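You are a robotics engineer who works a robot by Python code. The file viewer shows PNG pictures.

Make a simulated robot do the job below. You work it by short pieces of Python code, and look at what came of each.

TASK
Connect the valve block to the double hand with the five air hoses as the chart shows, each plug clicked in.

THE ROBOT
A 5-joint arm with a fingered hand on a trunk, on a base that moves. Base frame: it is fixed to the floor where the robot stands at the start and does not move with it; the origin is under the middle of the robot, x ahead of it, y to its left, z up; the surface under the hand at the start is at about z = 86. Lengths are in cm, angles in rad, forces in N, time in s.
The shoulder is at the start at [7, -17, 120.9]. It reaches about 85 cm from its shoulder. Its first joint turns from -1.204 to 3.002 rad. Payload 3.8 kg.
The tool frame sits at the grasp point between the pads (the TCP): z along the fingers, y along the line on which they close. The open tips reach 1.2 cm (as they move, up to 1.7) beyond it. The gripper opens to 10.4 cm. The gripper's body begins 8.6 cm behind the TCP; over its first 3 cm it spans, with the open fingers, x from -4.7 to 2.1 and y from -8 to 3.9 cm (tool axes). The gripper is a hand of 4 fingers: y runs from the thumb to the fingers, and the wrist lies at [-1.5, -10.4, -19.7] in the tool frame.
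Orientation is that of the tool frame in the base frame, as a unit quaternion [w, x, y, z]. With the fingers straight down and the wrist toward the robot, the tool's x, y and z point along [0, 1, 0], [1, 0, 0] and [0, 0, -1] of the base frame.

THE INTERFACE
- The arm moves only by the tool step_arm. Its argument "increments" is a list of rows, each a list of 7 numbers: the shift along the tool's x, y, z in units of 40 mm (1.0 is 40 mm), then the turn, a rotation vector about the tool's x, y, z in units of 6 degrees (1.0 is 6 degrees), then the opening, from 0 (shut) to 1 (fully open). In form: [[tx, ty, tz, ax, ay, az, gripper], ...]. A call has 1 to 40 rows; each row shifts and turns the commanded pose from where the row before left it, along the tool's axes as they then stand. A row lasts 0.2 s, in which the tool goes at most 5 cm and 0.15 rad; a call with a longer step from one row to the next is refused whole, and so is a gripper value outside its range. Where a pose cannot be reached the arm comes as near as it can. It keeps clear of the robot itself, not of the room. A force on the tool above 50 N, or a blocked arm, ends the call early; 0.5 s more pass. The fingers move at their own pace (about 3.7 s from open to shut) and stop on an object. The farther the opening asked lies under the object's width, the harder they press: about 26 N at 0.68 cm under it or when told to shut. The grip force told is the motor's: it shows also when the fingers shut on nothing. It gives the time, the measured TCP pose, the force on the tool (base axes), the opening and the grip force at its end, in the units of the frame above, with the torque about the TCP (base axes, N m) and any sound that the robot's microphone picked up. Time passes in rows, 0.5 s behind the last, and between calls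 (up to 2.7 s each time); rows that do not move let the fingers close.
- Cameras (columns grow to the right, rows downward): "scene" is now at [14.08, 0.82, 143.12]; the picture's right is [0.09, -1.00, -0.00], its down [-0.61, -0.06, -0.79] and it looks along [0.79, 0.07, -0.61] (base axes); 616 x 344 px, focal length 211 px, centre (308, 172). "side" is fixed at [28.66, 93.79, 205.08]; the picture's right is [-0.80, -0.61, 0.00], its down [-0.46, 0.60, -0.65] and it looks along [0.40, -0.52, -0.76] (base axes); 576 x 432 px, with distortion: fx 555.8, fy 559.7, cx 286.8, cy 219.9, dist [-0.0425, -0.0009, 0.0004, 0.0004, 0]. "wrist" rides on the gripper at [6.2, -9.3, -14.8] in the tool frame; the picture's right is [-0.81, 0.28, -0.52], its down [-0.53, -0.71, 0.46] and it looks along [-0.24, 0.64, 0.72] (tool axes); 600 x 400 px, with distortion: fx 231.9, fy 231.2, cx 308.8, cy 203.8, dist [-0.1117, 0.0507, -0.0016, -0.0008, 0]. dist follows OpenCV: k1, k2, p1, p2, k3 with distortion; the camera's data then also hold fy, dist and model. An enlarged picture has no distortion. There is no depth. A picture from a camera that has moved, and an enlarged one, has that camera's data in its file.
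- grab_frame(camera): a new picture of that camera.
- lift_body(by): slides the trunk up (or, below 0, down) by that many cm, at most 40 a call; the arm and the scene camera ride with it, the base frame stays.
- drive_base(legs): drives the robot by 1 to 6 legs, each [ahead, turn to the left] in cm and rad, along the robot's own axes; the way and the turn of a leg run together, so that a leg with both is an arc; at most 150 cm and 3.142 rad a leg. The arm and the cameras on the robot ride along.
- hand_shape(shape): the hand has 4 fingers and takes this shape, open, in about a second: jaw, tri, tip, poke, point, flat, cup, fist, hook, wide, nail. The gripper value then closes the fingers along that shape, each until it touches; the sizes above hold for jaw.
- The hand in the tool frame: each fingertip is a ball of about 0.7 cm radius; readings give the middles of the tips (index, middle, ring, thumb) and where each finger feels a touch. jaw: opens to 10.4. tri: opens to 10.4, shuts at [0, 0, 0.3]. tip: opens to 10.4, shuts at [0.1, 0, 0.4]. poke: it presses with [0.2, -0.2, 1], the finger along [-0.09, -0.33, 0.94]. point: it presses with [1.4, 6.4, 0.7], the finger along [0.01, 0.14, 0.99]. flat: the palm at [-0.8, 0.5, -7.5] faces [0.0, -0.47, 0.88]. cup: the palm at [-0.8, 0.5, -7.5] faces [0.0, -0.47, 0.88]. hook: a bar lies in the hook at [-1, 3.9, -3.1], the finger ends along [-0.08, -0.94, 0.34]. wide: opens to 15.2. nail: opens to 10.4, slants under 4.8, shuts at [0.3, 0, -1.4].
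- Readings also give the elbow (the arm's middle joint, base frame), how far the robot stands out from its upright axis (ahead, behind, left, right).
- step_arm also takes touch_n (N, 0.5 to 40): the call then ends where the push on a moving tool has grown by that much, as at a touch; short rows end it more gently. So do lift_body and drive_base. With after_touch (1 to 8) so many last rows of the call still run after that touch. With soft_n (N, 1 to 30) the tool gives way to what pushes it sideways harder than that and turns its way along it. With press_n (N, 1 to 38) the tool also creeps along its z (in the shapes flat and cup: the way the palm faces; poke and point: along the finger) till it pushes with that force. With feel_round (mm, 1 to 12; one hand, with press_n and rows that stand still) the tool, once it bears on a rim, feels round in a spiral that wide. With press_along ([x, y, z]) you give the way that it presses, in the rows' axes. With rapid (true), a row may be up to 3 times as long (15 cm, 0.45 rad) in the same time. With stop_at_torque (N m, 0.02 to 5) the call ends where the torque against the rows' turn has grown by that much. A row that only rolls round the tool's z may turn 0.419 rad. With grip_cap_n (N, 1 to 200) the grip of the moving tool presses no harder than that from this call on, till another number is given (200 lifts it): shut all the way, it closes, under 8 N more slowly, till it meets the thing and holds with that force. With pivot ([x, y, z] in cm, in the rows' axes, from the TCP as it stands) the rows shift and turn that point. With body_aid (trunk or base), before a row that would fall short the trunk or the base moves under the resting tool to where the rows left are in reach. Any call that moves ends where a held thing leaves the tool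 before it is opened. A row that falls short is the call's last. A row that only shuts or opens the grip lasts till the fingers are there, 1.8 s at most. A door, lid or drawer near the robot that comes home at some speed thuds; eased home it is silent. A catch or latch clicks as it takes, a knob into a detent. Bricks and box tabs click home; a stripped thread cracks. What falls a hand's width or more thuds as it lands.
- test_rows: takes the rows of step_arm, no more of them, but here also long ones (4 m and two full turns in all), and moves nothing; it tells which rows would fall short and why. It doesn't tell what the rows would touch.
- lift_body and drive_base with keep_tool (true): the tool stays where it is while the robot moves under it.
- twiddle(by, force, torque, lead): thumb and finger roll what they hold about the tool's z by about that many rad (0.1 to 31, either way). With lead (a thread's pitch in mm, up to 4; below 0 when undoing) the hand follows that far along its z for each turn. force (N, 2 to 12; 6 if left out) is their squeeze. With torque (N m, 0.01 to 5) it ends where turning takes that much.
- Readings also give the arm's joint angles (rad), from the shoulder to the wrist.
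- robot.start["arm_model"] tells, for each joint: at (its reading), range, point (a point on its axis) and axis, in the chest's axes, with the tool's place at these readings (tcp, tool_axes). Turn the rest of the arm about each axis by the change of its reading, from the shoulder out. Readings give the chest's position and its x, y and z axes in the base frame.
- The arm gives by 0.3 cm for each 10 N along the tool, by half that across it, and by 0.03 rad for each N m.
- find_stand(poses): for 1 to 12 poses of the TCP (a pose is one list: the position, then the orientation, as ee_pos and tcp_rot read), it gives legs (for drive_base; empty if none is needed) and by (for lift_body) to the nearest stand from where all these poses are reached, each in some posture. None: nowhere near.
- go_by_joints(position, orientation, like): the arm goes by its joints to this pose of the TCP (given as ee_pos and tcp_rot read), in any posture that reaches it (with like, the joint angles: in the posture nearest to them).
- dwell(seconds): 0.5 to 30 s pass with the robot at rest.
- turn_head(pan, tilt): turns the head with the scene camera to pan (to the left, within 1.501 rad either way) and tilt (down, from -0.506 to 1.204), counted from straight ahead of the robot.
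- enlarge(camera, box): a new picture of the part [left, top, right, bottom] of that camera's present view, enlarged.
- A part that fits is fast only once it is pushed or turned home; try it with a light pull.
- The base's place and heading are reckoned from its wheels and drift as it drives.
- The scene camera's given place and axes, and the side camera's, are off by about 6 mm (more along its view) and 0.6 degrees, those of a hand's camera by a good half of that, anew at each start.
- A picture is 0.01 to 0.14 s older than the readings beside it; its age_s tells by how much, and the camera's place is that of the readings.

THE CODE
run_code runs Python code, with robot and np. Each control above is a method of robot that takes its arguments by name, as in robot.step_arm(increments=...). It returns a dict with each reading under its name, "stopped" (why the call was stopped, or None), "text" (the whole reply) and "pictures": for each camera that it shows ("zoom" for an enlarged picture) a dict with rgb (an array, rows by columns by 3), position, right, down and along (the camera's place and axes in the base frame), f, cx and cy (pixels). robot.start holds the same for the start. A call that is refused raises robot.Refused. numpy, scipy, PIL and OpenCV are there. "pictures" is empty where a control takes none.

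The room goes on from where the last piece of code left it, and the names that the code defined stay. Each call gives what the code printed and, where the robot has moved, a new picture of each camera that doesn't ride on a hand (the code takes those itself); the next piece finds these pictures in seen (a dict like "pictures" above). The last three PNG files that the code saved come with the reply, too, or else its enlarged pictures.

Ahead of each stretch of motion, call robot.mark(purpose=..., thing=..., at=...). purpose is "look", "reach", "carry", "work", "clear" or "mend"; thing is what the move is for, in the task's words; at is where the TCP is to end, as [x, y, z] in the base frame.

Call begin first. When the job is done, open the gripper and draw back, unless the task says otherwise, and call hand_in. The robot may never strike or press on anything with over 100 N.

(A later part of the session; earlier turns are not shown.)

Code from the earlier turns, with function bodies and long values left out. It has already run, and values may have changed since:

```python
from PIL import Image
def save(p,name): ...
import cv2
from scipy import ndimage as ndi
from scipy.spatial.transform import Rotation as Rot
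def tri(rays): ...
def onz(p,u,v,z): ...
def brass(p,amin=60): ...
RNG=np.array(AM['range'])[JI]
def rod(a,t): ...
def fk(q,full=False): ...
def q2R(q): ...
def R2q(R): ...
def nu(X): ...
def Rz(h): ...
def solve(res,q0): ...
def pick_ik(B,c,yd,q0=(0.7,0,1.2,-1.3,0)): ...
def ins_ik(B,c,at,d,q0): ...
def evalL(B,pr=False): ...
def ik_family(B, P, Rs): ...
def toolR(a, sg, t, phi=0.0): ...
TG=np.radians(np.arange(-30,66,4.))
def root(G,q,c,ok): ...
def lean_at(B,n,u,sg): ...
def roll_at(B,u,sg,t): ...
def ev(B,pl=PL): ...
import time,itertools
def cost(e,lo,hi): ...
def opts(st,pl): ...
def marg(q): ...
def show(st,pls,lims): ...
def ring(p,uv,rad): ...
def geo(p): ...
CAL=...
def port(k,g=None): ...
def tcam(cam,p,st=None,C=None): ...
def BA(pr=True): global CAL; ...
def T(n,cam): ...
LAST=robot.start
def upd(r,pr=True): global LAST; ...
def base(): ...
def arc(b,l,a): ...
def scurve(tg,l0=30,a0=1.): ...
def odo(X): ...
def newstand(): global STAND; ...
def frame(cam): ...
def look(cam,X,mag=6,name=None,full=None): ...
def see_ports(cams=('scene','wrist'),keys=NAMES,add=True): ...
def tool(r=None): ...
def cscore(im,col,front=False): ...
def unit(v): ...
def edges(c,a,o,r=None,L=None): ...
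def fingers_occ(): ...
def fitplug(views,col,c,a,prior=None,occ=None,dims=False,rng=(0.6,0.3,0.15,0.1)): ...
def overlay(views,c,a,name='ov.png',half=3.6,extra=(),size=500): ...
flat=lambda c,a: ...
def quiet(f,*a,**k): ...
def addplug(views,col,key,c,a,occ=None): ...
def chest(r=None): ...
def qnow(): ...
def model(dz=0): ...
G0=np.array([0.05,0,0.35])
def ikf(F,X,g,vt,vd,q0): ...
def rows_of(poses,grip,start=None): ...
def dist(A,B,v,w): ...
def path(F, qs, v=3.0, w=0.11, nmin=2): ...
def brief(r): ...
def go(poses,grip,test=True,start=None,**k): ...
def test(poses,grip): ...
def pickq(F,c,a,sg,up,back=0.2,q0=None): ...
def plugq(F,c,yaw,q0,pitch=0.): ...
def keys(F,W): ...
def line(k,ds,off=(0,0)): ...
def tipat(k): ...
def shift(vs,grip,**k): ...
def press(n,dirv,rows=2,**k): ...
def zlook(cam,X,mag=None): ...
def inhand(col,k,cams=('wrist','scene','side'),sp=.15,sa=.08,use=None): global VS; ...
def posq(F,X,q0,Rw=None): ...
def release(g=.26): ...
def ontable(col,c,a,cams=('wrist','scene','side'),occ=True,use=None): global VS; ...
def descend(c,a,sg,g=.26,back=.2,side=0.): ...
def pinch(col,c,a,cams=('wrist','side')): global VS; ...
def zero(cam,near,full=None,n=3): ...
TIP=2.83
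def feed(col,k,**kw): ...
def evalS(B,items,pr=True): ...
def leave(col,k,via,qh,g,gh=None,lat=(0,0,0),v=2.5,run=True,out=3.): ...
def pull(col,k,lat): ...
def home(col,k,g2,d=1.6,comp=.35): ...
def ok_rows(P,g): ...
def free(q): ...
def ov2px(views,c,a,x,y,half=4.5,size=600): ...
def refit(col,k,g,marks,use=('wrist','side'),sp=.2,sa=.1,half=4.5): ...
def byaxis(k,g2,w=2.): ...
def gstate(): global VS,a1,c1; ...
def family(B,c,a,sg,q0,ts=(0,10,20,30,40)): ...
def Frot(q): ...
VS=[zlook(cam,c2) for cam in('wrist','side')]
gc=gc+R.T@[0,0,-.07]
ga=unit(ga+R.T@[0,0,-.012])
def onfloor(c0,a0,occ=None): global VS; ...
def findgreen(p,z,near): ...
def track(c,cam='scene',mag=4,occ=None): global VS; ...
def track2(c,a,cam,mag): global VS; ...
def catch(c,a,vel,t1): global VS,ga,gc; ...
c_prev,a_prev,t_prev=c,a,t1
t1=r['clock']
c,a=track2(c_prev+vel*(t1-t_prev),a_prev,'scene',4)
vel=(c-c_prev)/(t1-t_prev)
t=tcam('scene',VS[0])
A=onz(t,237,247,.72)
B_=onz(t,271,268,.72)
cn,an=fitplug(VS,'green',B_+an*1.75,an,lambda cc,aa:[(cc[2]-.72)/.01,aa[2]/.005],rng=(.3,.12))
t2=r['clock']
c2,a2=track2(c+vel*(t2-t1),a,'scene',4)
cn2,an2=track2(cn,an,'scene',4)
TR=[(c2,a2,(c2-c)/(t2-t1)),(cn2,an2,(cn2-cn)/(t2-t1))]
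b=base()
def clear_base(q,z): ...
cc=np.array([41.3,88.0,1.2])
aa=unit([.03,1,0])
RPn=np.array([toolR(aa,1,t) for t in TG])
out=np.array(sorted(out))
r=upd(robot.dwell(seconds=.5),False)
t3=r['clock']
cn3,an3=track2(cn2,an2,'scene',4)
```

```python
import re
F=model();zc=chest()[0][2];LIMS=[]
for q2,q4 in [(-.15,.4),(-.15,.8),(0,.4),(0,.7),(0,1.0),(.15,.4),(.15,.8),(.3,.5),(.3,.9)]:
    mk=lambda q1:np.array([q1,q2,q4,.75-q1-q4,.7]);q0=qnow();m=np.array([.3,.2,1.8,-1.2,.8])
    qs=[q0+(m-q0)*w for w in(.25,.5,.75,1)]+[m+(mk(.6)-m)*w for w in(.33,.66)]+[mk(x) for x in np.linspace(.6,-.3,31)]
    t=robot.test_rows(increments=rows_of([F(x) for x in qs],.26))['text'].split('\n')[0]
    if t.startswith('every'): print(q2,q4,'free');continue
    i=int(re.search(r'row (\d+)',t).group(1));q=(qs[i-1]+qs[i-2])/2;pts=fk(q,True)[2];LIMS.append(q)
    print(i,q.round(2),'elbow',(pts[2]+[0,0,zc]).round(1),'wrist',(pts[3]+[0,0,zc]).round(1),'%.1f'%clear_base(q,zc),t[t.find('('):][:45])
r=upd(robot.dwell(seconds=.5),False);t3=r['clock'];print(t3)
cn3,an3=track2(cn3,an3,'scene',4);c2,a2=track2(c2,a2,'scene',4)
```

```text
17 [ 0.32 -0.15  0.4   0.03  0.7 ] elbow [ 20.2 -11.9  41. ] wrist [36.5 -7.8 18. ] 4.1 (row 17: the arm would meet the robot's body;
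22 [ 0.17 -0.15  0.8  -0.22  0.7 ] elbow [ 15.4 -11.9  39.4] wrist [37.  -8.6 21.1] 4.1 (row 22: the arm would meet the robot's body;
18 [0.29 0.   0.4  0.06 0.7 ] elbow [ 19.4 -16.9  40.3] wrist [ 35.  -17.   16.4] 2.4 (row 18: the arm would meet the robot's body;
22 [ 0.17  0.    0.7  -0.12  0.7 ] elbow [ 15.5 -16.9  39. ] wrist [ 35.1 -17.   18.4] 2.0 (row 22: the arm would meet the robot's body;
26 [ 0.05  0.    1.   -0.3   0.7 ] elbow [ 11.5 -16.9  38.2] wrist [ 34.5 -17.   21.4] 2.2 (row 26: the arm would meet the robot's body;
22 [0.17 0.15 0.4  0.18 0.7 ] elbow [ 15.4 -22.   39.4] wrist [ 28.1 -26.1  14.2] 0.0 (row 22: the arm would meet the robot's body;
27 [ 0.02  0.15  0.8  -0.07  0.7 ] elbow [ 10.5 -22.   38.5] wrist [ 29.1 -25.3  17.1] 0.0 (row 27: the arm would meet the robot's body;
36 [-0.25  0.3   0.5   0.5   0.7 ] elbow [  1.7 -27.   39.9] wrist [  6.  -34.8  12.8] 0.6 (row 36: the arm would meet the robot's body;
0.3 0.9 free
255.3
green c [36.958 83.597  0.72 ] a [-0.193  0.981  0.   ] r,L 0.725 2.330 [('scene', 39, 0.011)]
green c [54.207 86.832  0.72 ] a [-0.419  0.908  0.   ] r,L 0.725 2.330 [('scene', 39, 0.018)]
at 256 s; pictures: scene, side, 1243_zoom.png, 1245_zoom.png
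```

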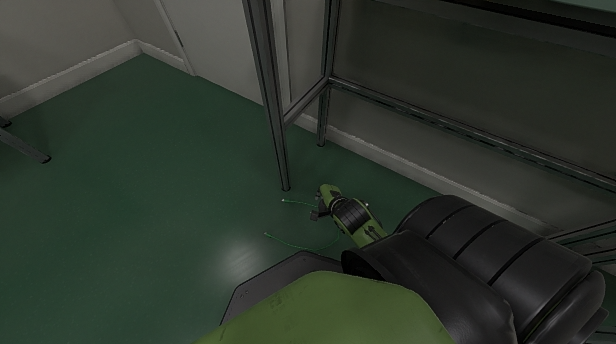

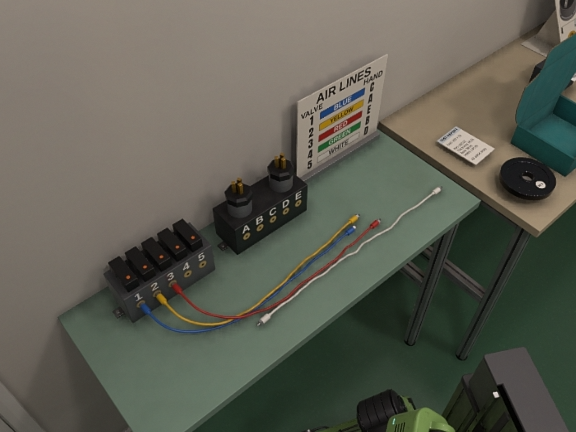

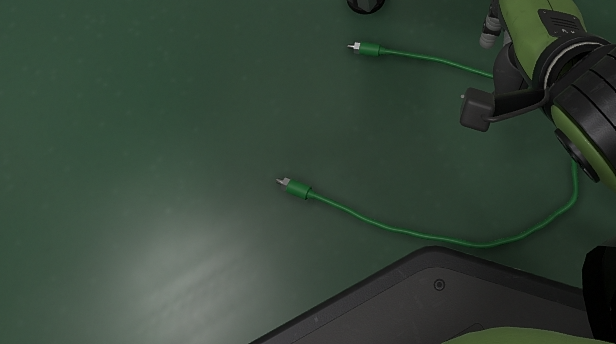

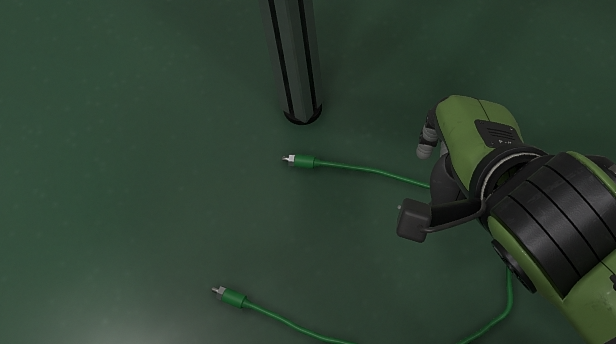

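```python
LEG=onz(tcam('scene',VS[0]),302,110,.5);print('leg',LEG)
def legclear(p,R):
    pts=np.array([[0,3.0,.5],[.4,4.2,-2],[.8,4.8,-4.5],[1.4,3,-8],[-3.5,3,-3],[-3.7,3,-8],[6.2,-9.3,-14.8]])@R.T+p;return np.linalg.norm((pts-LEG)[:,:2],axis=1).min()
def catch(c,a,vel,t1):
    global gc,ga,VS,LASTP
    F=model();qh,e=pickq(F,c+vel*2.0,a,1,2.2,2.0,q0=np.array([.3,.1,1.,-.5,.8]));qg,eg=pickq(F,c+vel*4,a,1,0,.2,q0=qh)
    print(qh,e,qg,eg,'lean',np.degrees(np.arcsin((F(qh)[1].T@a)[2])),'leg',legclear(*F(qh)),legclear(*F(qg)));assert e<.3 and legclear(*F(qh))>4.2
    P=path(F,[qh],v=3.5,w=.12);assert ok_rows(P,.42)
    r=go(P,.42);t2=r['clock']
    c2,a=track2(c+vel*(t2-t1),a,'wrist',2.2);vel=(c2-c)/(t2-t1);c=c2;print(vel);LASTP=(c,a,vel,t2);overlay(VS,c,a,'ov1.png')
    F=model();p,R=tool();X0=p+R@G0;X1=c+vel*2.0-a*.3;qe,e=pickq(F,X1,a,1,0,0);Re=F(qe)[1];P=[];q=qnow();print(qe,e,legclear(*F(qe)));assert e<.5 and legclear(*F(qe))>3.8
    for w,h in((.15,1.9),(.35,1.7),(.55,1.5),(.72,1.2),(.85,.85),(.93,.55),(.97,.35),(1,.15),(1,0),(1,-.15)):
        Rw=R@Rot.from_rotvec(w*Rot.from_matrix(R.T@Re).as_rotvec()).as_matrix();X=X0+(X1-X0)*w;X[2]=.72+h;q=posq(F,X,q,Rw);P.append(F(q))
    r=go(P,.38,touch_n=2.5);t3=r['clock']
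    c2,a=track2(c+vel*(t3-t2),a,'wrist',3);vel=(c2-c)/(t3-t2);c=c2;print(vel);LASTP=(c,a,vel,t3);overlay(VS,c,a,'ov2.png')
    p,R=tool();mv=(c+vel*1.0-a*.25-(p+R@G0))*[1,1,0];print('mv',mv,'a in tool',R.T@a);assert np.linalg.norm(mv)<3 and (p+R@G0)[2]<1.3 and abs((c-p)@R[:,1])<1.6
    r=shift([mv*w+[0,0,-.05] for w in(.2,.5,.75,.9,1,1,1)],0.)
    p,R=tool();c0=p+R@[.1,0,.6];VS=[look('wrist',c0,3.5)]
    c1,a1=fitplug(VS,'green',c0,a,lambda cc,aa:[(cc[2]-.75)/.03,aa[2]/.01],fingers_occ());gc,ga=R.T@(c1-p),R.T@a1;print(gc,ga);overlay(VS,c1,a1)
r=upd(robot.dwell(seconds=.5),False);t1=r['clock']
c,a=track2(c2,a2,'scene',4);vel=(c-c2)/(t1-t3);print(t1,vel);LASTP=(c,a,vel,t1)
catch(c,a,vel,t1)
```

```text
leg [59.692 91.248  0.5  ]
green c [51.842 87.981  0.72 ] a [-0.535  0.845 -0.   ] r,L 0.725 2.330 [('scene', 39, 0.004)]
259.3 [-0.591  0.287  0.   ]
[ 0.184  0.01   0.786 -0.22   0.643] 1.8691531905088384e-13 [ 0.364 -0.025  0.351  0.059  0.657] 2.873784613656426e-09 lean 23.670948634866043 leg 4.331331921010418 5.343955447948696
every row is in reach
t 263.1 pinch [51.714 86.804  2.849] F [-0.389 -0.092 -0.5  ] gap 4.24 grip 0.1 stopped None
   fingertips: [[0.06, 2.89, 0.37], [-0.96, -0.39, -4.71], [-2.5, -0.69, -5.54], [0.01, -3.02, 0.2]] | joint angles: [0.183, 0.009, 0.0, 0.787, 0.0, -0.225, 0.642] | joints allow a turn about the tool's z of: [0.0, 0.0]
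   rows 11 err [-0.014 -0.06  -0.071] [-0.006  0.     0.002]
green c [48.274 90.285  0.72 ] a [-0.613  0.79  -0.   ] r,L 0.725 2.330 [('wrist', 9, 0.007)]
[-0.939  0.606 -0.   ]
[ 0.456 -0.073  0.193  0.102  0.556] 0.2728833600695001 7.51226498926358
t 268.3 pinch [46.69  91.121  1.058] F [0.538 0.333 1.2  ] gap 3.8 grip 0.0 stopped stopped in row 10: the force on the tool changed by as much as was asked; the commanded pose now lies on the row's line, as far along as the tool got
   fingertips: [[0.01, 2.61, 0.37], [-0.96, -0.39, -4.71], [-2.5, -0.69, -5.54], [-0.04, -2.82, 0.34]] | touch: [[-0.57, 2.76, 1.09], -, -, -] | joint angles: [0.414, -0.072, 0.0, 0.314, 0.0, -0.003, 0.538] | joints allow a turn about the tool's z of: [0.0, 0.0] | stopped in row 10: the force on the tool changed by as much as was asked; the commanded pose now lies on the row's line, as far along as the tool got
   rows 10 err [0.158 0.023 0.215] [ 0.011 -0.006 -0.002]
green c [43.173 88.466  0.72 ] a [-0.644  0.765 -0.   ] r,L 0.725 2.330 [('wrist', 21, 0.073)]
[-0.981 -0.35   0.   ]
mv [-4.336 -3.196 -0.   ] a in tool [ 0.918 -0.026  0.396]
Traceback (most recent call last):
  File "code91", line 23, in <module>
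    catch(c,a,vel,t1)
    ~~~~~^^^^^^^^^^^^
  File "code91", line 17, in catch
    p,R=tool();mv=(c+vel*1.0-a*.25-(p+R@G0))*[1,1,0];print('mv',mv,'a in tool',R.T@a);assert np.linalg.norm(mv)<3 and (p+R@G0)[2]<1.3 and abs((c-p)@R[:,1])<1.6
                                                                                             ^^^^^^^^^^^^^^^^^^^^^^^^^^^^^^^^^^^^^^^^^^^^^^^^^^^^^^^^^^^^^^^^^^
AssertionError
at 269 s; pictures: scene, side, ov1.png, ov2.png
```

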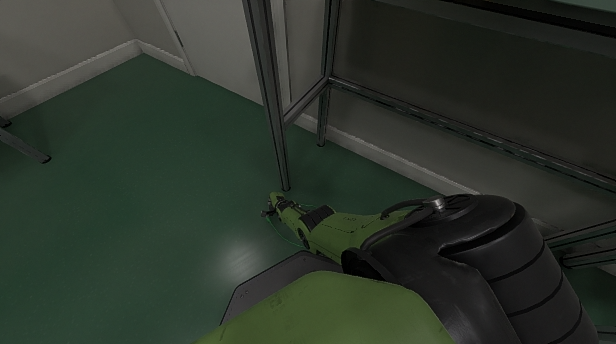

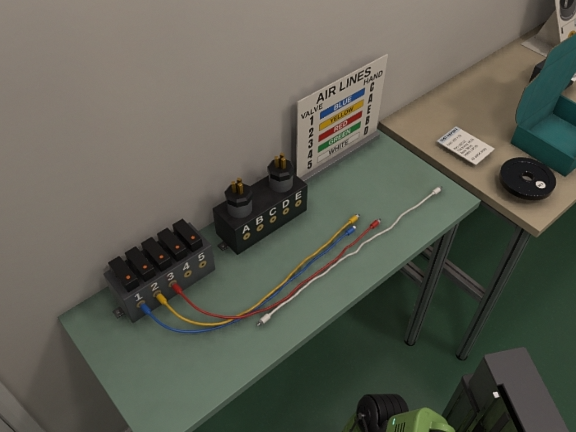

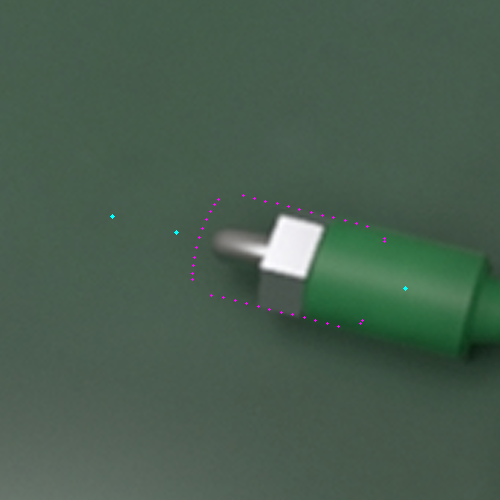

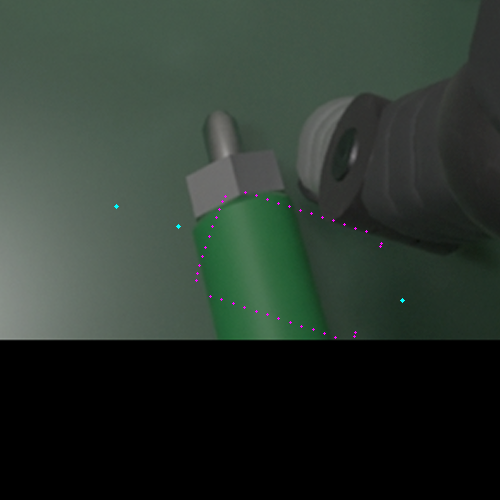

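```python
p,R=tool();v=look('wrist',p,1.8);VS=[v];Image.fromarray((255*(v['rgb']/255.)**.75).astype('uint8')).resize((1200,792),Image.BICUBIC).save('w.png')
v2=look('scene',p,4);Image.fromarray((255*(v2['rgb']/255.)**.75).astype('uint8')).resize((1232,688),Image.BICUBIC).save('s.png')
```

```text
at 269 s; pictures: w.png, s.png
```

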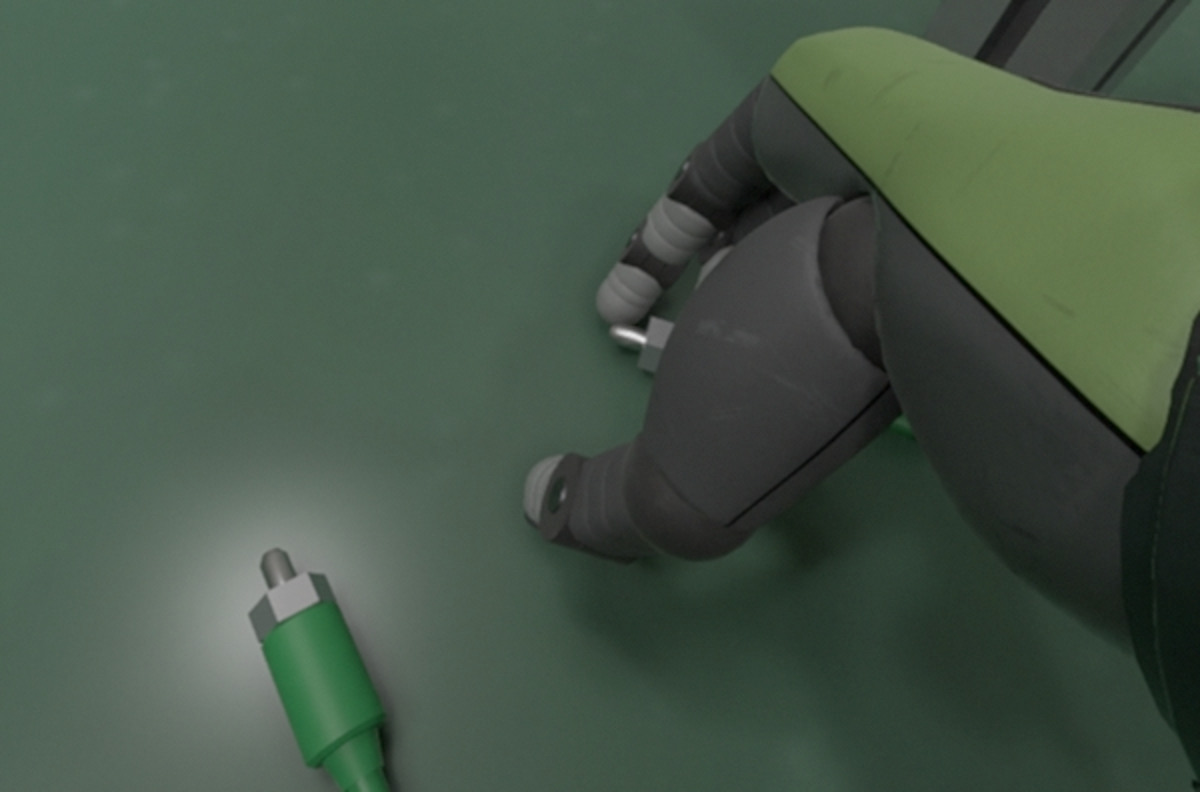

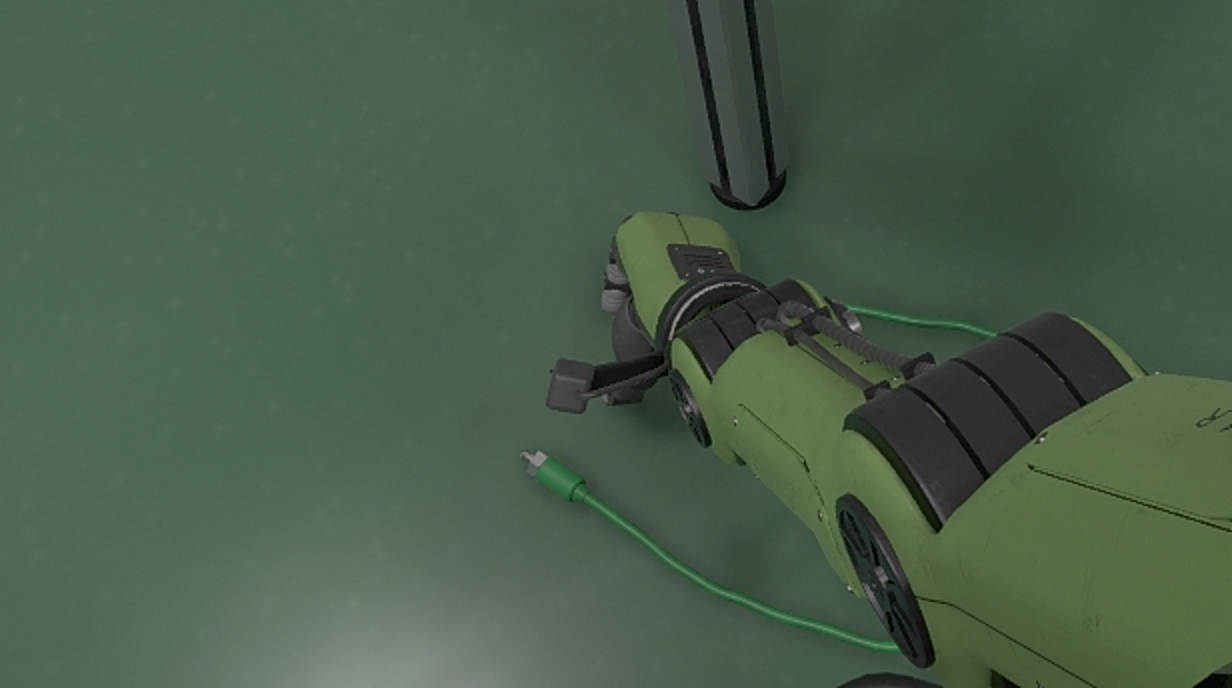

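```python
t=tcam('wrist',v);tp=onz(t,306,165.5,.72);hx=onz(t,328,173,.72);a=unit(unit(tp-hx)+unit([-.613,.79,0]));c=tp-2.83*a;print(c,a)
F=model();p,R=tool();X0=p+R@G0;X1=c-a*.25;X1[2]=X0[2];d=X1-X0;yl=np.cross([0,0,-1.],a);P=[];q=qnow();qe=pickq(F,X1,a,1,0,0,q0=np.array([.3,0,.6,-.1,.6]))[0];Re=F(qe)[1]
for wl,wb,h in((.3,0,.08),(.7,.15,.1),(.95,.45,.1),(1,.75,.1),(1,.95,.05),(1,1,0)):
    Rw=R@Rot.from_rotvec(wb*Rot.from_matrix(R.T@Re).as_rotvec()).as_matrix();q=posq(F,X0+yl*(d@yl)*wl+a*(d@a)*wb+[0,0,h],q+[0,0,.1,0,0],Rw);P.append(F(q))
go(P,[.38,.38,.38,.38,.26,.26])
def blob(v,c,z=.72):
    t=tcam(v['cam'],v);im=ndi.gaussian_filter(np.asarray(v['rgb']).astype(float),(.7,.7,0));R_,G,B=im[...,0],im[...,1],im[...,2]
    k=t['f']/((c-t['position'])@t['along']);m=((G-R_)/(R_+G+B+60)>.185)&(B>R_*.9);d=int(round(.6*k))|1
    lab,n=ndi.label(cv2.morphologyEx(m.astype('uint8'),cv2.MORPH_OPEN,cv2.getStructuringElement(cv2.MORPH_ELLIPSE,(d,d))))
    cs=[onz(t,x+.5,y+.5,z) for y,x in ndi.center_of_mass(m,lab,range(1,n+1))];return min(cs,key=lambda x:np.linalg.norm(x-c))
p,R=tool();VS=[look('wrist',c,3)];c0=blob(VS[0],c);print(c0)
c,a=fitplug(VS,'green',c0,a,lambda cc,aa:[(cc[2]-.72)/.01,aa[2]/.005],fingers_occ());overlay(VS,c,a,'ov1.png')
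mv=(c-a*.15-(p+R@G0))*[1,1,0];print('mv',mv,R.T@a);assert np.linalg.norm(mv)<1.8 and np.linalg.norm(c-c0)<.6
r=shift([mv*w+[0,0,-.08] for w in(.5,1,1,1)],0.)
p,R=tool();c0=p+R@[.1,0,.6];VS=[look('wrist',c0,3.5)]
c1,a1=fitplug(VS,'green',c0,a,lambda cc,aa:[(cc[2]-.75)/.03,aa[2]/.01],fingers_occ());gc,ga=R.T@(c1-p),R.T@a1;print(gc,ga);overlay(VS,c1,a1);
```

```text
[49.983 90.039  0.72 ] [-0.616  0.788  0.   ]
t 271.2 pinch [50.061 89.744  0.961] F [ 0.018 -0.51  -0.4  ] gap 2.74 grip 0.1 stopped None
   fingertips: [[0.03, 1.63, 0.28], [-0.95, -0.42, -4.74], [-2.61, -0.68, -5.69], [-0.06, -1.8, 0.18]] | joint angles: [0.436, -0.03, 0.0, 0.278, 0.0, 0.016, 0.531] | joints allow a turn about the tool's z of: [0.0, 0.0]
   rows 6 err [-0.076 -0.099 -0.097] [ 0.001  0.003 -0.003]
[49.146 90.18   0.72 ]
green c [49.452 90.509  0.72 ] a [-0.654  0.756 -0.   ] r,L 0.725 2.330 [('wrist', 13, 0.008)]
mv [-0.511  0.652 -0.   ] [ 0.932 -0.052  0.358]
t 272.8 pinch [49.836 89.987  1.021] F [-0.234 -7.249 14.5  ] gap 0.65 grip 0.1 stopped None
   fingertips: [[0.14, 0.77, 0.53], [-0.9, -0.42, -4.7], [-2.58, -0.69, -5.46], [-0.16, -2.02, 0.44]] | touch: [[0.05, 0.15, 0.44], -, -, [-0.8, -2.26, 1.23]] | joint angles: [0.454, -0.033, 0.0, 0.253, 0.0, 0.01, 0.531] | out of reach, approached as far as the arm can: row 2 (row 2: the arm is stretched; short by 0.6 cm and 0.0 rad) | joints allow a turn about the tool's z of: [0.0, 0.0]
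   rows 4 err [ 0.288 -0.407  0.14 ] [-0.006  0.006  0.003]
green c [49.522 89.744  0.748] a [-0.674  0.739  0.001] r,L 0.725 2.330 [('wrist', 25, 0.008)]
[-0.048 -0.394  0.61 ] [ 0.931 -0.075  0.357]
at 273 s; pictures: scene, side, ov1.png, ov.png
```

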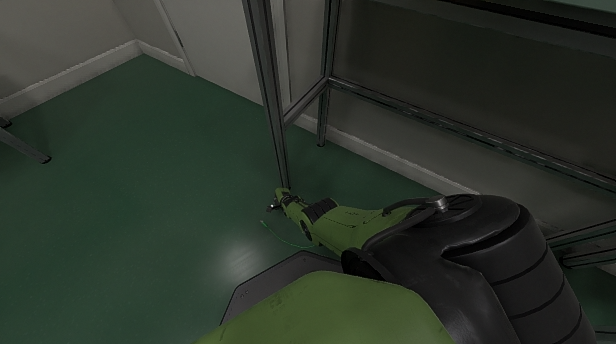

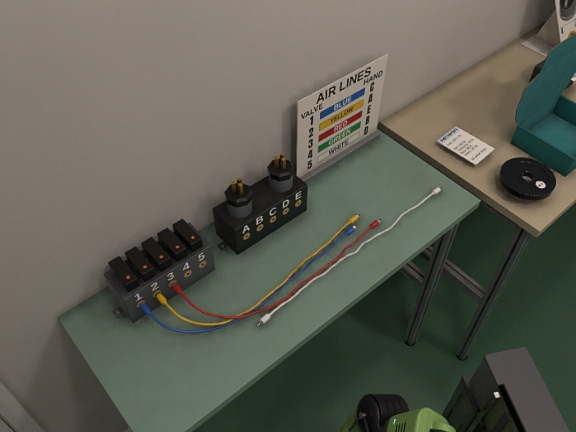

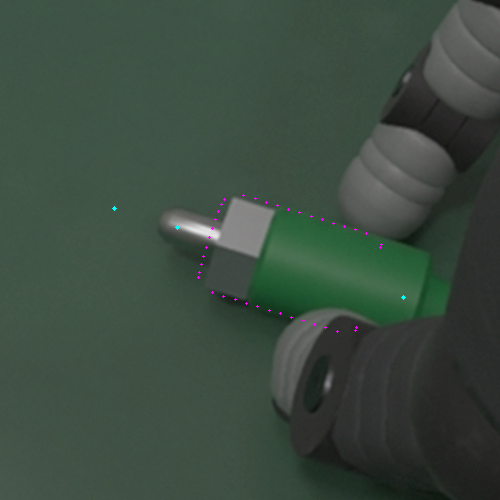

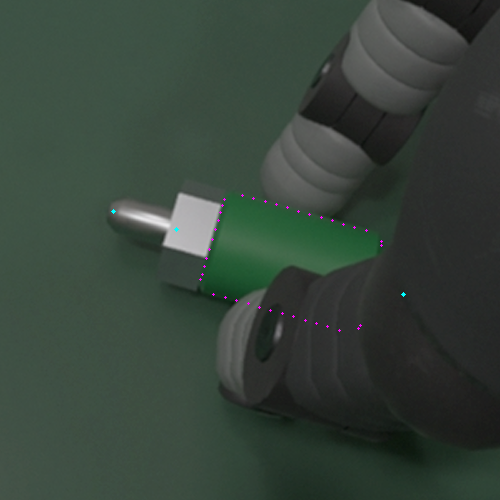

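```python
a=a1;r=shift([-a*.15+[0,0,.05],-a*.3+[0,0,.09],-a*.3+[0,0,.09]],.18)
p,R=tool();VS=[look('wrist',c1,3.5)]
c1,a1=fitplug(VS,'green',c1,a,lambda cc,aa:[(cc[2]-.72)/.01,aa[2]/.01],fingers_occ(),rng=(.4,.2,.1));g=R.T@(c1-p);print(g,R.T@a1);overlay(VS,c1,a1,'ov1.png')
if r['force'][2]<5 and abs(g[0]-.1)<.45:
    r=upd(robot.step_arm(increments=[[0,0,0,0,0,0,0.]]*2),False);brief(r)
    p,R=tool();c0=p+R@(g*[1,0,1]);VS=[look('wrist',c0,3.5)]
    c1,a1=fitplug(VS,'green',c0,a1,lambda cc,aa:[(cc[2]-.75)/.05,aa[2]/.01],fingers_occ(),rng=(.4,.2,.1));gc,ga=R.T@(c1-p),R.T@a1;print(gc,ga);overlay(VS,c1,a1)
```

```text
t 274.6 pinch [50.032 89.727  0.982] F [ 0.64   0.768 -0.4  ] gap 2.38 grip 0.1 stopped None
   fingertips: [[0.11, 1.57, 0.35], [-0.9, -0.42, -4.7], [-2.55, -0.71, -5.55], [0.01, -2.14, 0.29]] | joint angles: [0.405, -0.03, 0.0, 0.347, 0.0, -0.024, 0.531] | joints allow a turn about the tool's z of: [0.0, 0.0]
   rows 3 err [-0.006 -0.04  -0.13 ] [ 0.006 -0.002 -0.001]
green c [49.76  89.679  0.72 ] a [-0.674  0.738 -0.001] r,L 0.725 2.330 [('wrist', 9, 0.011)]
[ 0.076 -0.243  0.642] [ 0.929 -0.077  0.361]
t 276.5 pinch [50.011 89.733  1.112] F [-0.33  -1.209  0.9  ] gap 0.85 grip 25.9 stopped None
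   mean force: [-0.13, -0.35, 0.71] | fingertips: [[0.07, 0.97, 0.44], [-0.78, -0.25, -5.4], [-2.47, -0.63, -6.24], [-0.01, -1.16, 0.2]] | touch: [[0.07, 0.65, 0.46], -, -, [-0.06, -0.82, 0.4]] | joint angles: [0.405, -0.03, 0.0, 0.351, 0.0, -0.028, 0.531] | joints allow a turn about the tool's z of: [0.0, 0.0]
green c [49.982 89.884  0.743] a [-0.65  0.76 -0.  ] r,L 0.725 2.330 [('wrist', 15, 0.005)]
[0.045 0.07  0.743] [ 0.932 -0.045  0.36 ]
at 277 s; pictures: scene, side, ov1.png, ov.png
```

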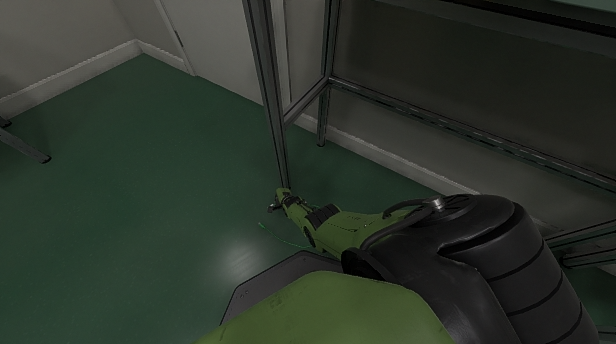

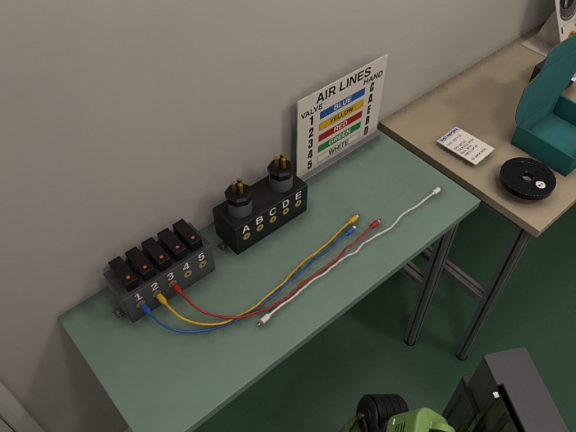

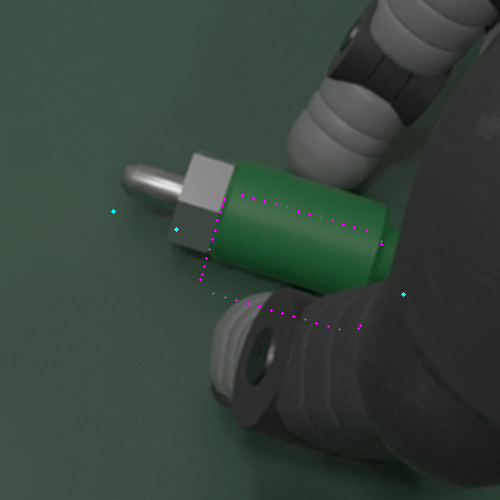

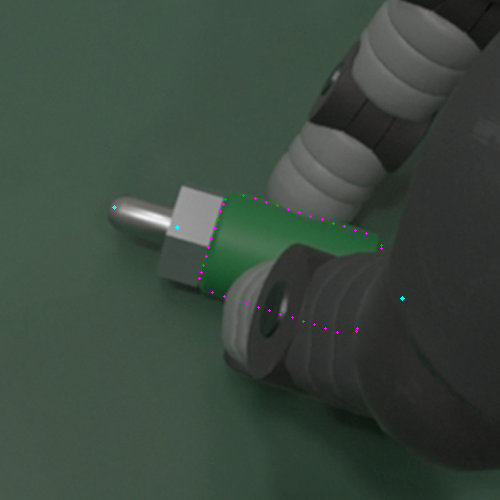

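```python
gc=np.array([.06,0,.66]);ga=unit([.932,-.045,.36])
robot.mark(purpose='mend',thing='lift the green air hose back to the table',at=odo([44,72,100]))
F=model();qa=plugq(F,[49,86,10],np.radians(128),np.array([.1,0,1.1,-.5,.55]));qb=plugq(F,[44,71,28],np.radians(112),np.array([-.5,.1,2.2,-1.,.9]),pitch=.15)
print(qa,qb);P=path(F,[qa,qb],v=2.2,w=.1);p,R=P[-1];box=np.array(list(itertools.product((-4.7,2.4),(-6.8,4.5),(-12.9,1))))@R.T+p;print('max n',box[:,0].max())
assert box[:,0].max()<53.5 and ok_rows(P,0)
r=go(P,0.);assert not r['stopped']
r=upd(robot.lift_body(by=36),False);brief(r);assert not r['stopped']
look('scene',[48,72,20],2,'s1');save(frame('wrist'),'w.png')
```

```text
[ 0.014 -0.022  1.341 -0.684  0.576] [-0.53   0.091  2.381 -1.158  0.989]
max n 53.134942297626395
every row is in reach
t 280.6 pinch [44.259 70.818 28.312] F [-0.023  0.097  0.2  ] gap 0.79 grip 26.0 stopped None
   fingertips: [[0.07, 0.97, 0.44], [-0.78, -0.22, -5.99], [-2.58, -0.38, -6.56], [-0.01, -1.16, 0.2]] | touch: [[-0.05, 0.69, 0.5], -, -, [0.08, -0.71, 0.46]] | joint angles: [-0.538, 0.099, 0.0, 2.384, 0.0, -1.155, 0.995] | joints allow a turn about the tool's z of: [0.0, 0.0]
   rows 18 err [ 0.169 -0.043  0.05 ] [ 0.001 -0.003 -0.002]
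t 285.4 pinch [44.037 70.797 64.182] F [-0.43   0.515 -0.3  ] gap 0.79 grip 26.3 stopped None
   fingertips: [[0.07, 0.97, 0.44], [-0.78, -0.22, -5.99], [-2.58, -0.38, -6.56], [0.05, -1.18, 0.18]] | touch: [[0.06, 0.68, 0.5], -, -, [0.12, -0.66, 0.4]] | joint angles: [-0.538, 0.096, 0.0, 2.381, 0.0, -1.15, 0.991]
at 286 s; pictures: scene, side, s1.png, w.png
```

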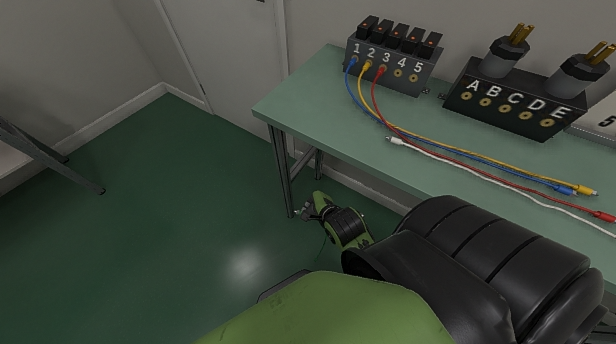

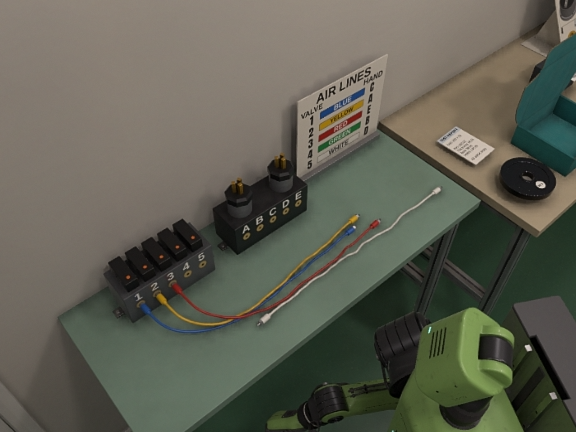

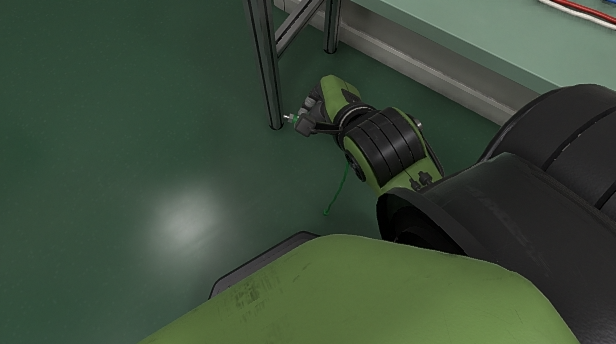

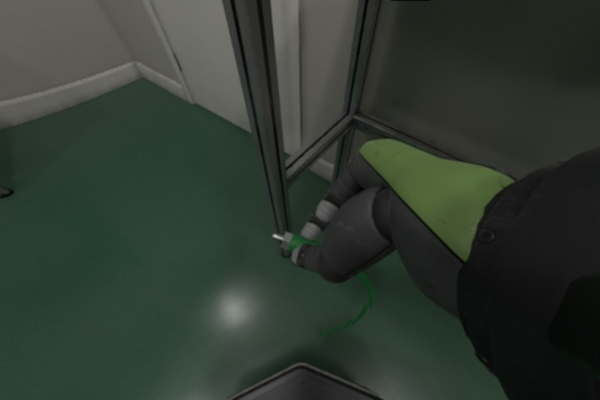

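```python
import inspect
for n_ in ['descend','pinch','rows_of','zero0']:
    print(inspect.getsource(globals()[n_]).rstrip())
print(LAST['text']);print(RNG,G0,TIP)
for c_ in ['scene','side','wrist']:
    p_=frame(c_);Image.fromarray(np.asarray(p_['rgb']).astype('uint8')).resize((p_['rgb'].shape[1]*2,p_['rgb'].shape[0]*2),Image.LANCZOS).save(c_+'.png')
```

```text
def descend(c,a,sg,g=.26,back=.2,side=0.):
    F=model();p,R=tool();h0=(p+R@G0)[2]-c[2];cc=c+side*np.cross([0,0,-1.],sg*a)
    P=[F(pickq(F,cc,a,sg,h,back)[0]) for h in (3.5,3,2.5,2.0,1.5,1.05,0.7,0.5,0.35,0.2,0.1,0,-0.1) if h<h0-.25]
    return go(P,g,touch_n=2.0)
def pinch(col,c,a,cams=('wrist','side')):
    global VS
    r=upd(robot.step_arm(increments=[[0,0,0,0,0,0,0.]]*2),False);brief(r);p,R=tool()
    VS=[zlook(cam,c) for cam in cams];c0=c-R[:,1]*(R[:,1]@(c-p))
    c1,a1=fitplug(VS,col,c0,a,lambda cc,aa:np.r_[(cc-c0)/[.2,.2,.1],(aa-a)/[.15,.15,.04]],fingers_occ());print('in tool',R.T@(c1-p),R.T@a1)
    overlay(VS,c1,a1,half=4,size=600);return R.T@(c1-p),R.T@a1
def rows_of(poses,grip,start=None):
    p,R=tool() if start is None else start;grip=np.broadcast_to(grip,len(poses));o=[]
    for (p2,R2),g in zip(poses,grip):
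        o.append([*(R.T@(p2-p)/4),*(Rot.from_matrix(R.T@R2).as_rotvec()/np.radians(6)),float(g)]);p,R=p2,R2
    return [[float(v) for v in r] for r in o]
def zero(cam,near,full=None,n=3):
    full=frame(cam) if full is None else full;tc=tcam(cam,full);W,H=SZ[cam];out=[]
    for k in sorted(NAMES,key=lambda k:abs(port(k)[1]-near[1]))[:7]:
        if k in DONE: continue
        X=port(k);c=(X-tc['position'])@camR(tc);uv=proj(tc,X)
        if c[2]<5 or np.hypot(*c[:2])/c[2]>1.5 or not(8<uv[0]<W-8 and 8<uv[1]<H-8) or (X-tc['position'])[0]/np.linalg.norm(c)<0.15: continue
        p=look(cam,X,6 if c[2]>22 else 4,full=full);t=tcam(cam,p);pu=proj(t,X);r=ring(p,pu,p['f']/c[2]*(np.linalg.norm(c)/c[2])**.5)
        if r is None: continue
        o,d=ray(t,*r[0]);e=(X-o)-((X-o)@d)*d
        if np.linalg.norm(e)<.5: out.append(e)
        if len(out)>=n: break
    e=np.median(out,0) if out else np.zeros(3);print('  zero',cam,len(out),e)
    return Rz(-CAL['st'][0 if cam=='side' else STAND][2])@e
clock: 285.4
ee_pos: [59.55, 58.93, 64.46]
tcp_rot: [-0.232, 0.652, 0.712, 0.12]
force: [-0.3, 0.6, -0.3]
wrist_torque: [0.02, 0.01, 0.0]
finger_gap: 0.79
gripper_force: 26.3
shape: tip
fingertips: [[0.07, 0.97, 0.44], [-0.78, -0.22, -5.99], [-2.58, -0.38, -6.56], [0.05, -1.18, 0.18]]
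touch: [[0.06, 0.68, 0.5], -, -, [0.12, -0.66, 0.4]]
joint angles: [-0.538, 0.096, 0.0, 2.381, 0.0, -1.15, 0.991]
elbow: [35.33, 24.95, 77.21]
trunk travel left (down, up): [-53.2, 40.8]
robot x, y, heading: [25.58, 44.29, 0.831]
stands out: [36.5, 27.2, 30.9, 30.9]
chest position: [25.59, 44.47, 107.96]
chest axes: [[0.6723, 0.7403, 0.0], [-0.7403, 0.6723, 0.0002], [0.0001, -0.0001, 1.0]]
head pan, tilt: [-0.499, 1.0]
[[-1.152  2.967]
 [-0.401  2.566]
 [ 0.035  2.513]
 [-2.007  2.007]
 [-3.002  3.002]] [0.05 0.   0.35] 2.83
at 287 s; pictures: scene.png, side.png, wrist.png
```

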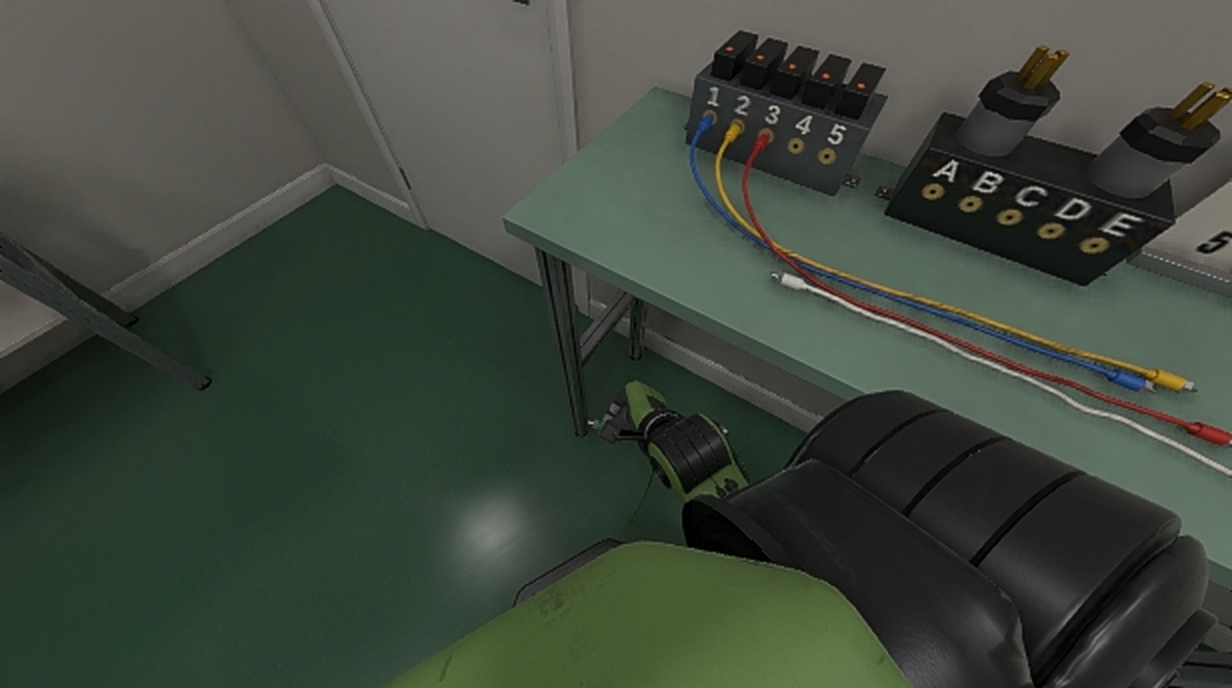

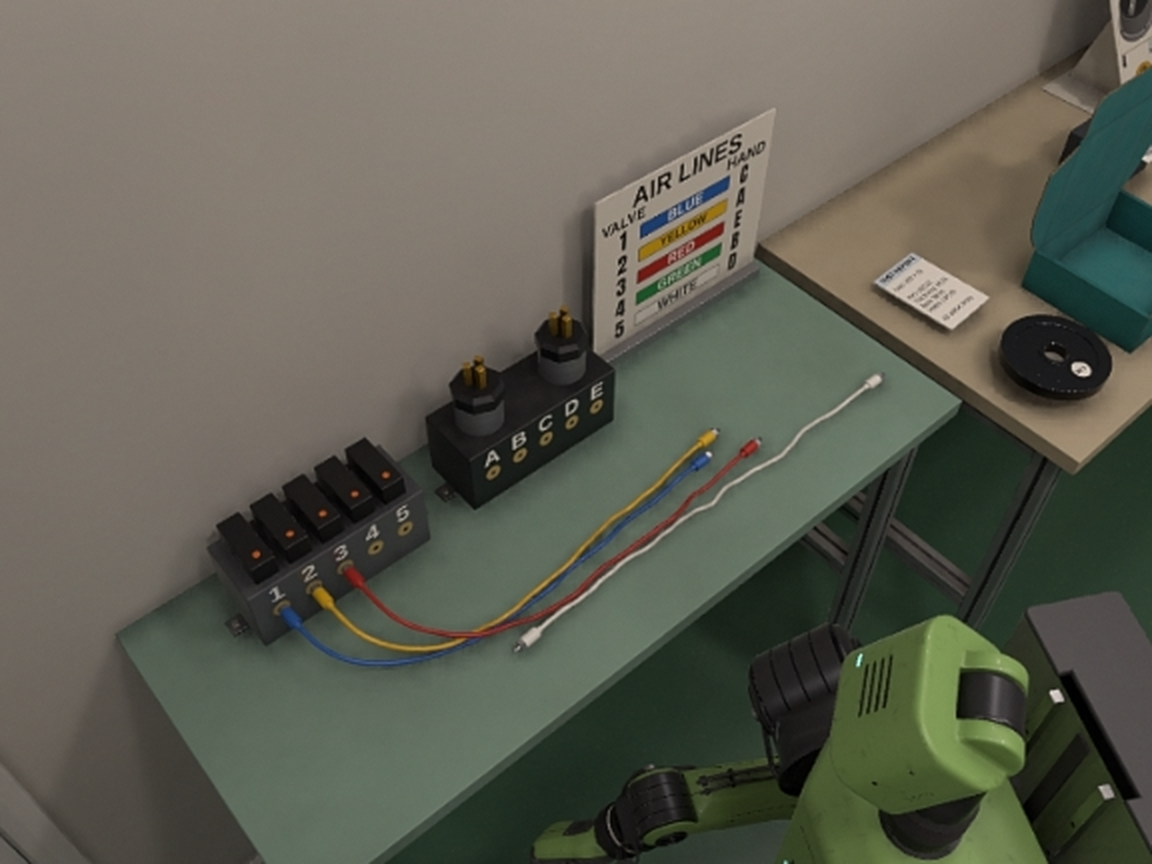

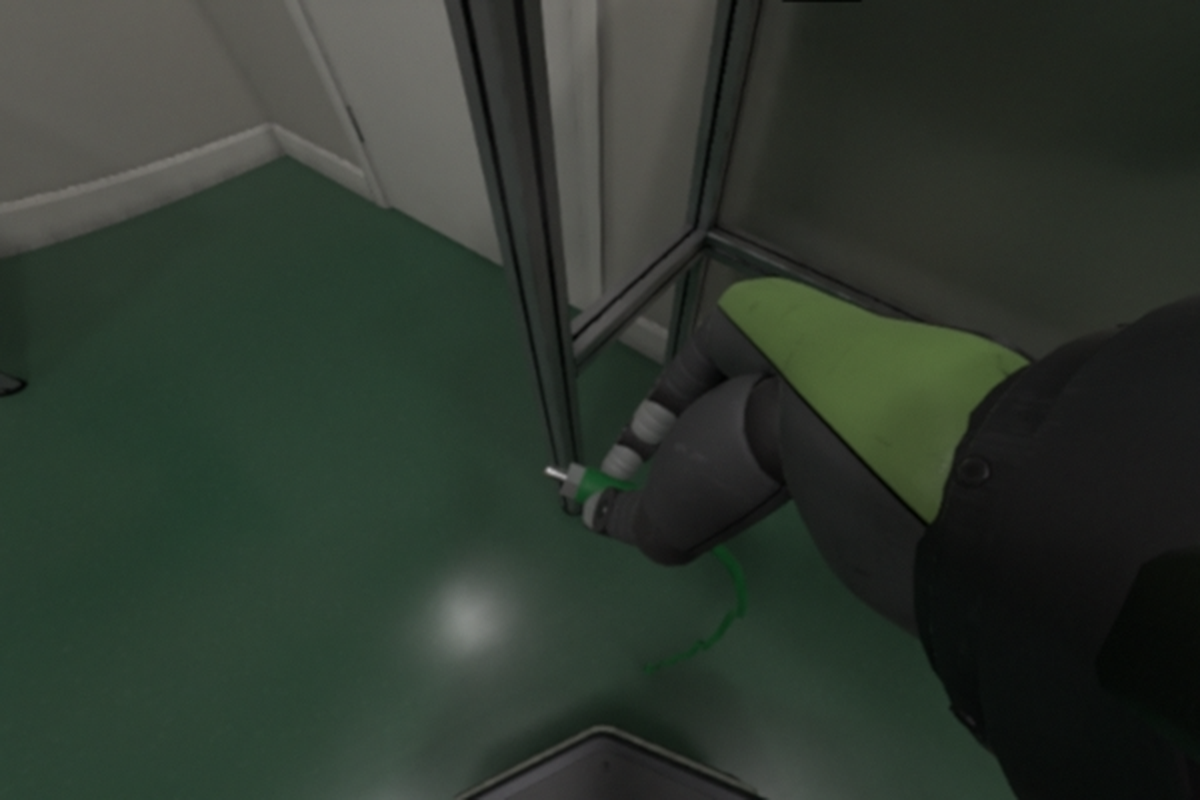

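```python
newstand(); see_ports(('scene',),keys='45ABCDE'); BA(False)
print(CAL['st'][-2:],base());p,R=tool();print(p+R@G0)
# hand extents toward the table
box=np.array([[x,y,z] for x in(-4.7,2.4) for y in(-6.8,6.5) for z in(-12.9,1)]);print((p+box@R.T)[:,0].max())
print(R)
```

```text
scene [('4', [0.14, -0.06]), ('5', [0.13, -0.05])]
[array([-0.206, -0.468,  0.233]), array([-0.195, -0.622,  0.236])] [14.344 48.415  1.067]
[43.849 70.766 64.182]
54.750198637310476
[[-0.245  0.928 -0.279]
 [ 0.839  0.347  0.42 ]
 [ 0.487 -0.132 -0.864]]
at 287 s; pictures: 1291_zoom.png, 1292_zoom.png, 1293_zoom.png
```

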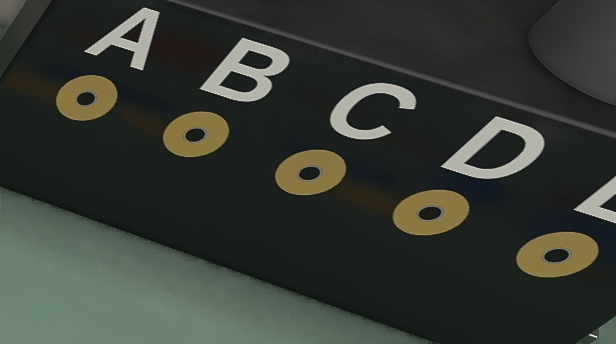

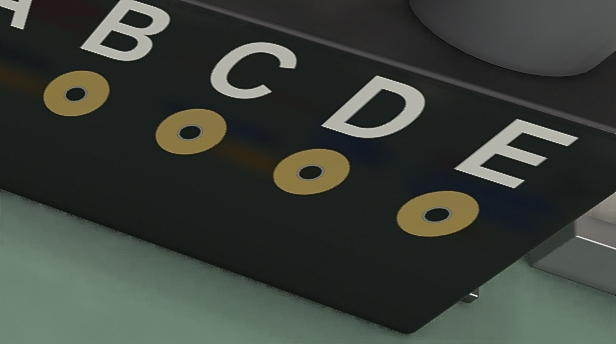

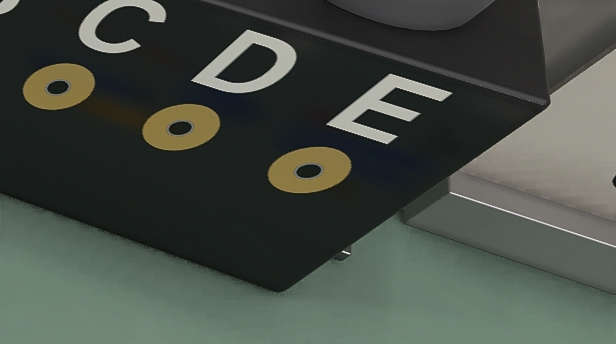

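```python
robot.mark(purpose='mend',thing='green air hose, lift it from the floor back over the table',at=odo([43.8,70.8,99.2]))
r=upd(robot.lift_body(by=35,touch_n=8),False);brief(r)
def snap3(cams=('wrist',)):
    for c_ in cams:
        p_=frame(c_);Image.fromarray(np.asarray(p_['rgb']).astype('uint8')).resize((p_['rgb'].shape[1]*2,p_['rgb'].shape[0]*2),Image.LANCZOS).save(c_+'.png')
snap3()
print(chest()[0])
```

```text
t 305.8 pinch [44.013 70.775 96.562] F [-0.047  0.194 -0.3  ] gap 0.02 grip 19.6 stopped the held thing left the tool; the commanded pose is now the measured one
   fingertips: [[-0.01, 0.56, 0.5], [-0.92, -0.35, -4.82], [-2.49, -0.71, -5.48], [0.11, -0.68, 0.37]] | joint angles: [-0.539, 0.098, 0.0, 2.379, 0.0, -1.147, 0.995] | heard: thud, thud | stopped: the held thing left the tool; the commanded pose is now the measured one
[ 14.38   48.392 140.42 ]
at 306 s; pictures: scene, side, wrist.png
```

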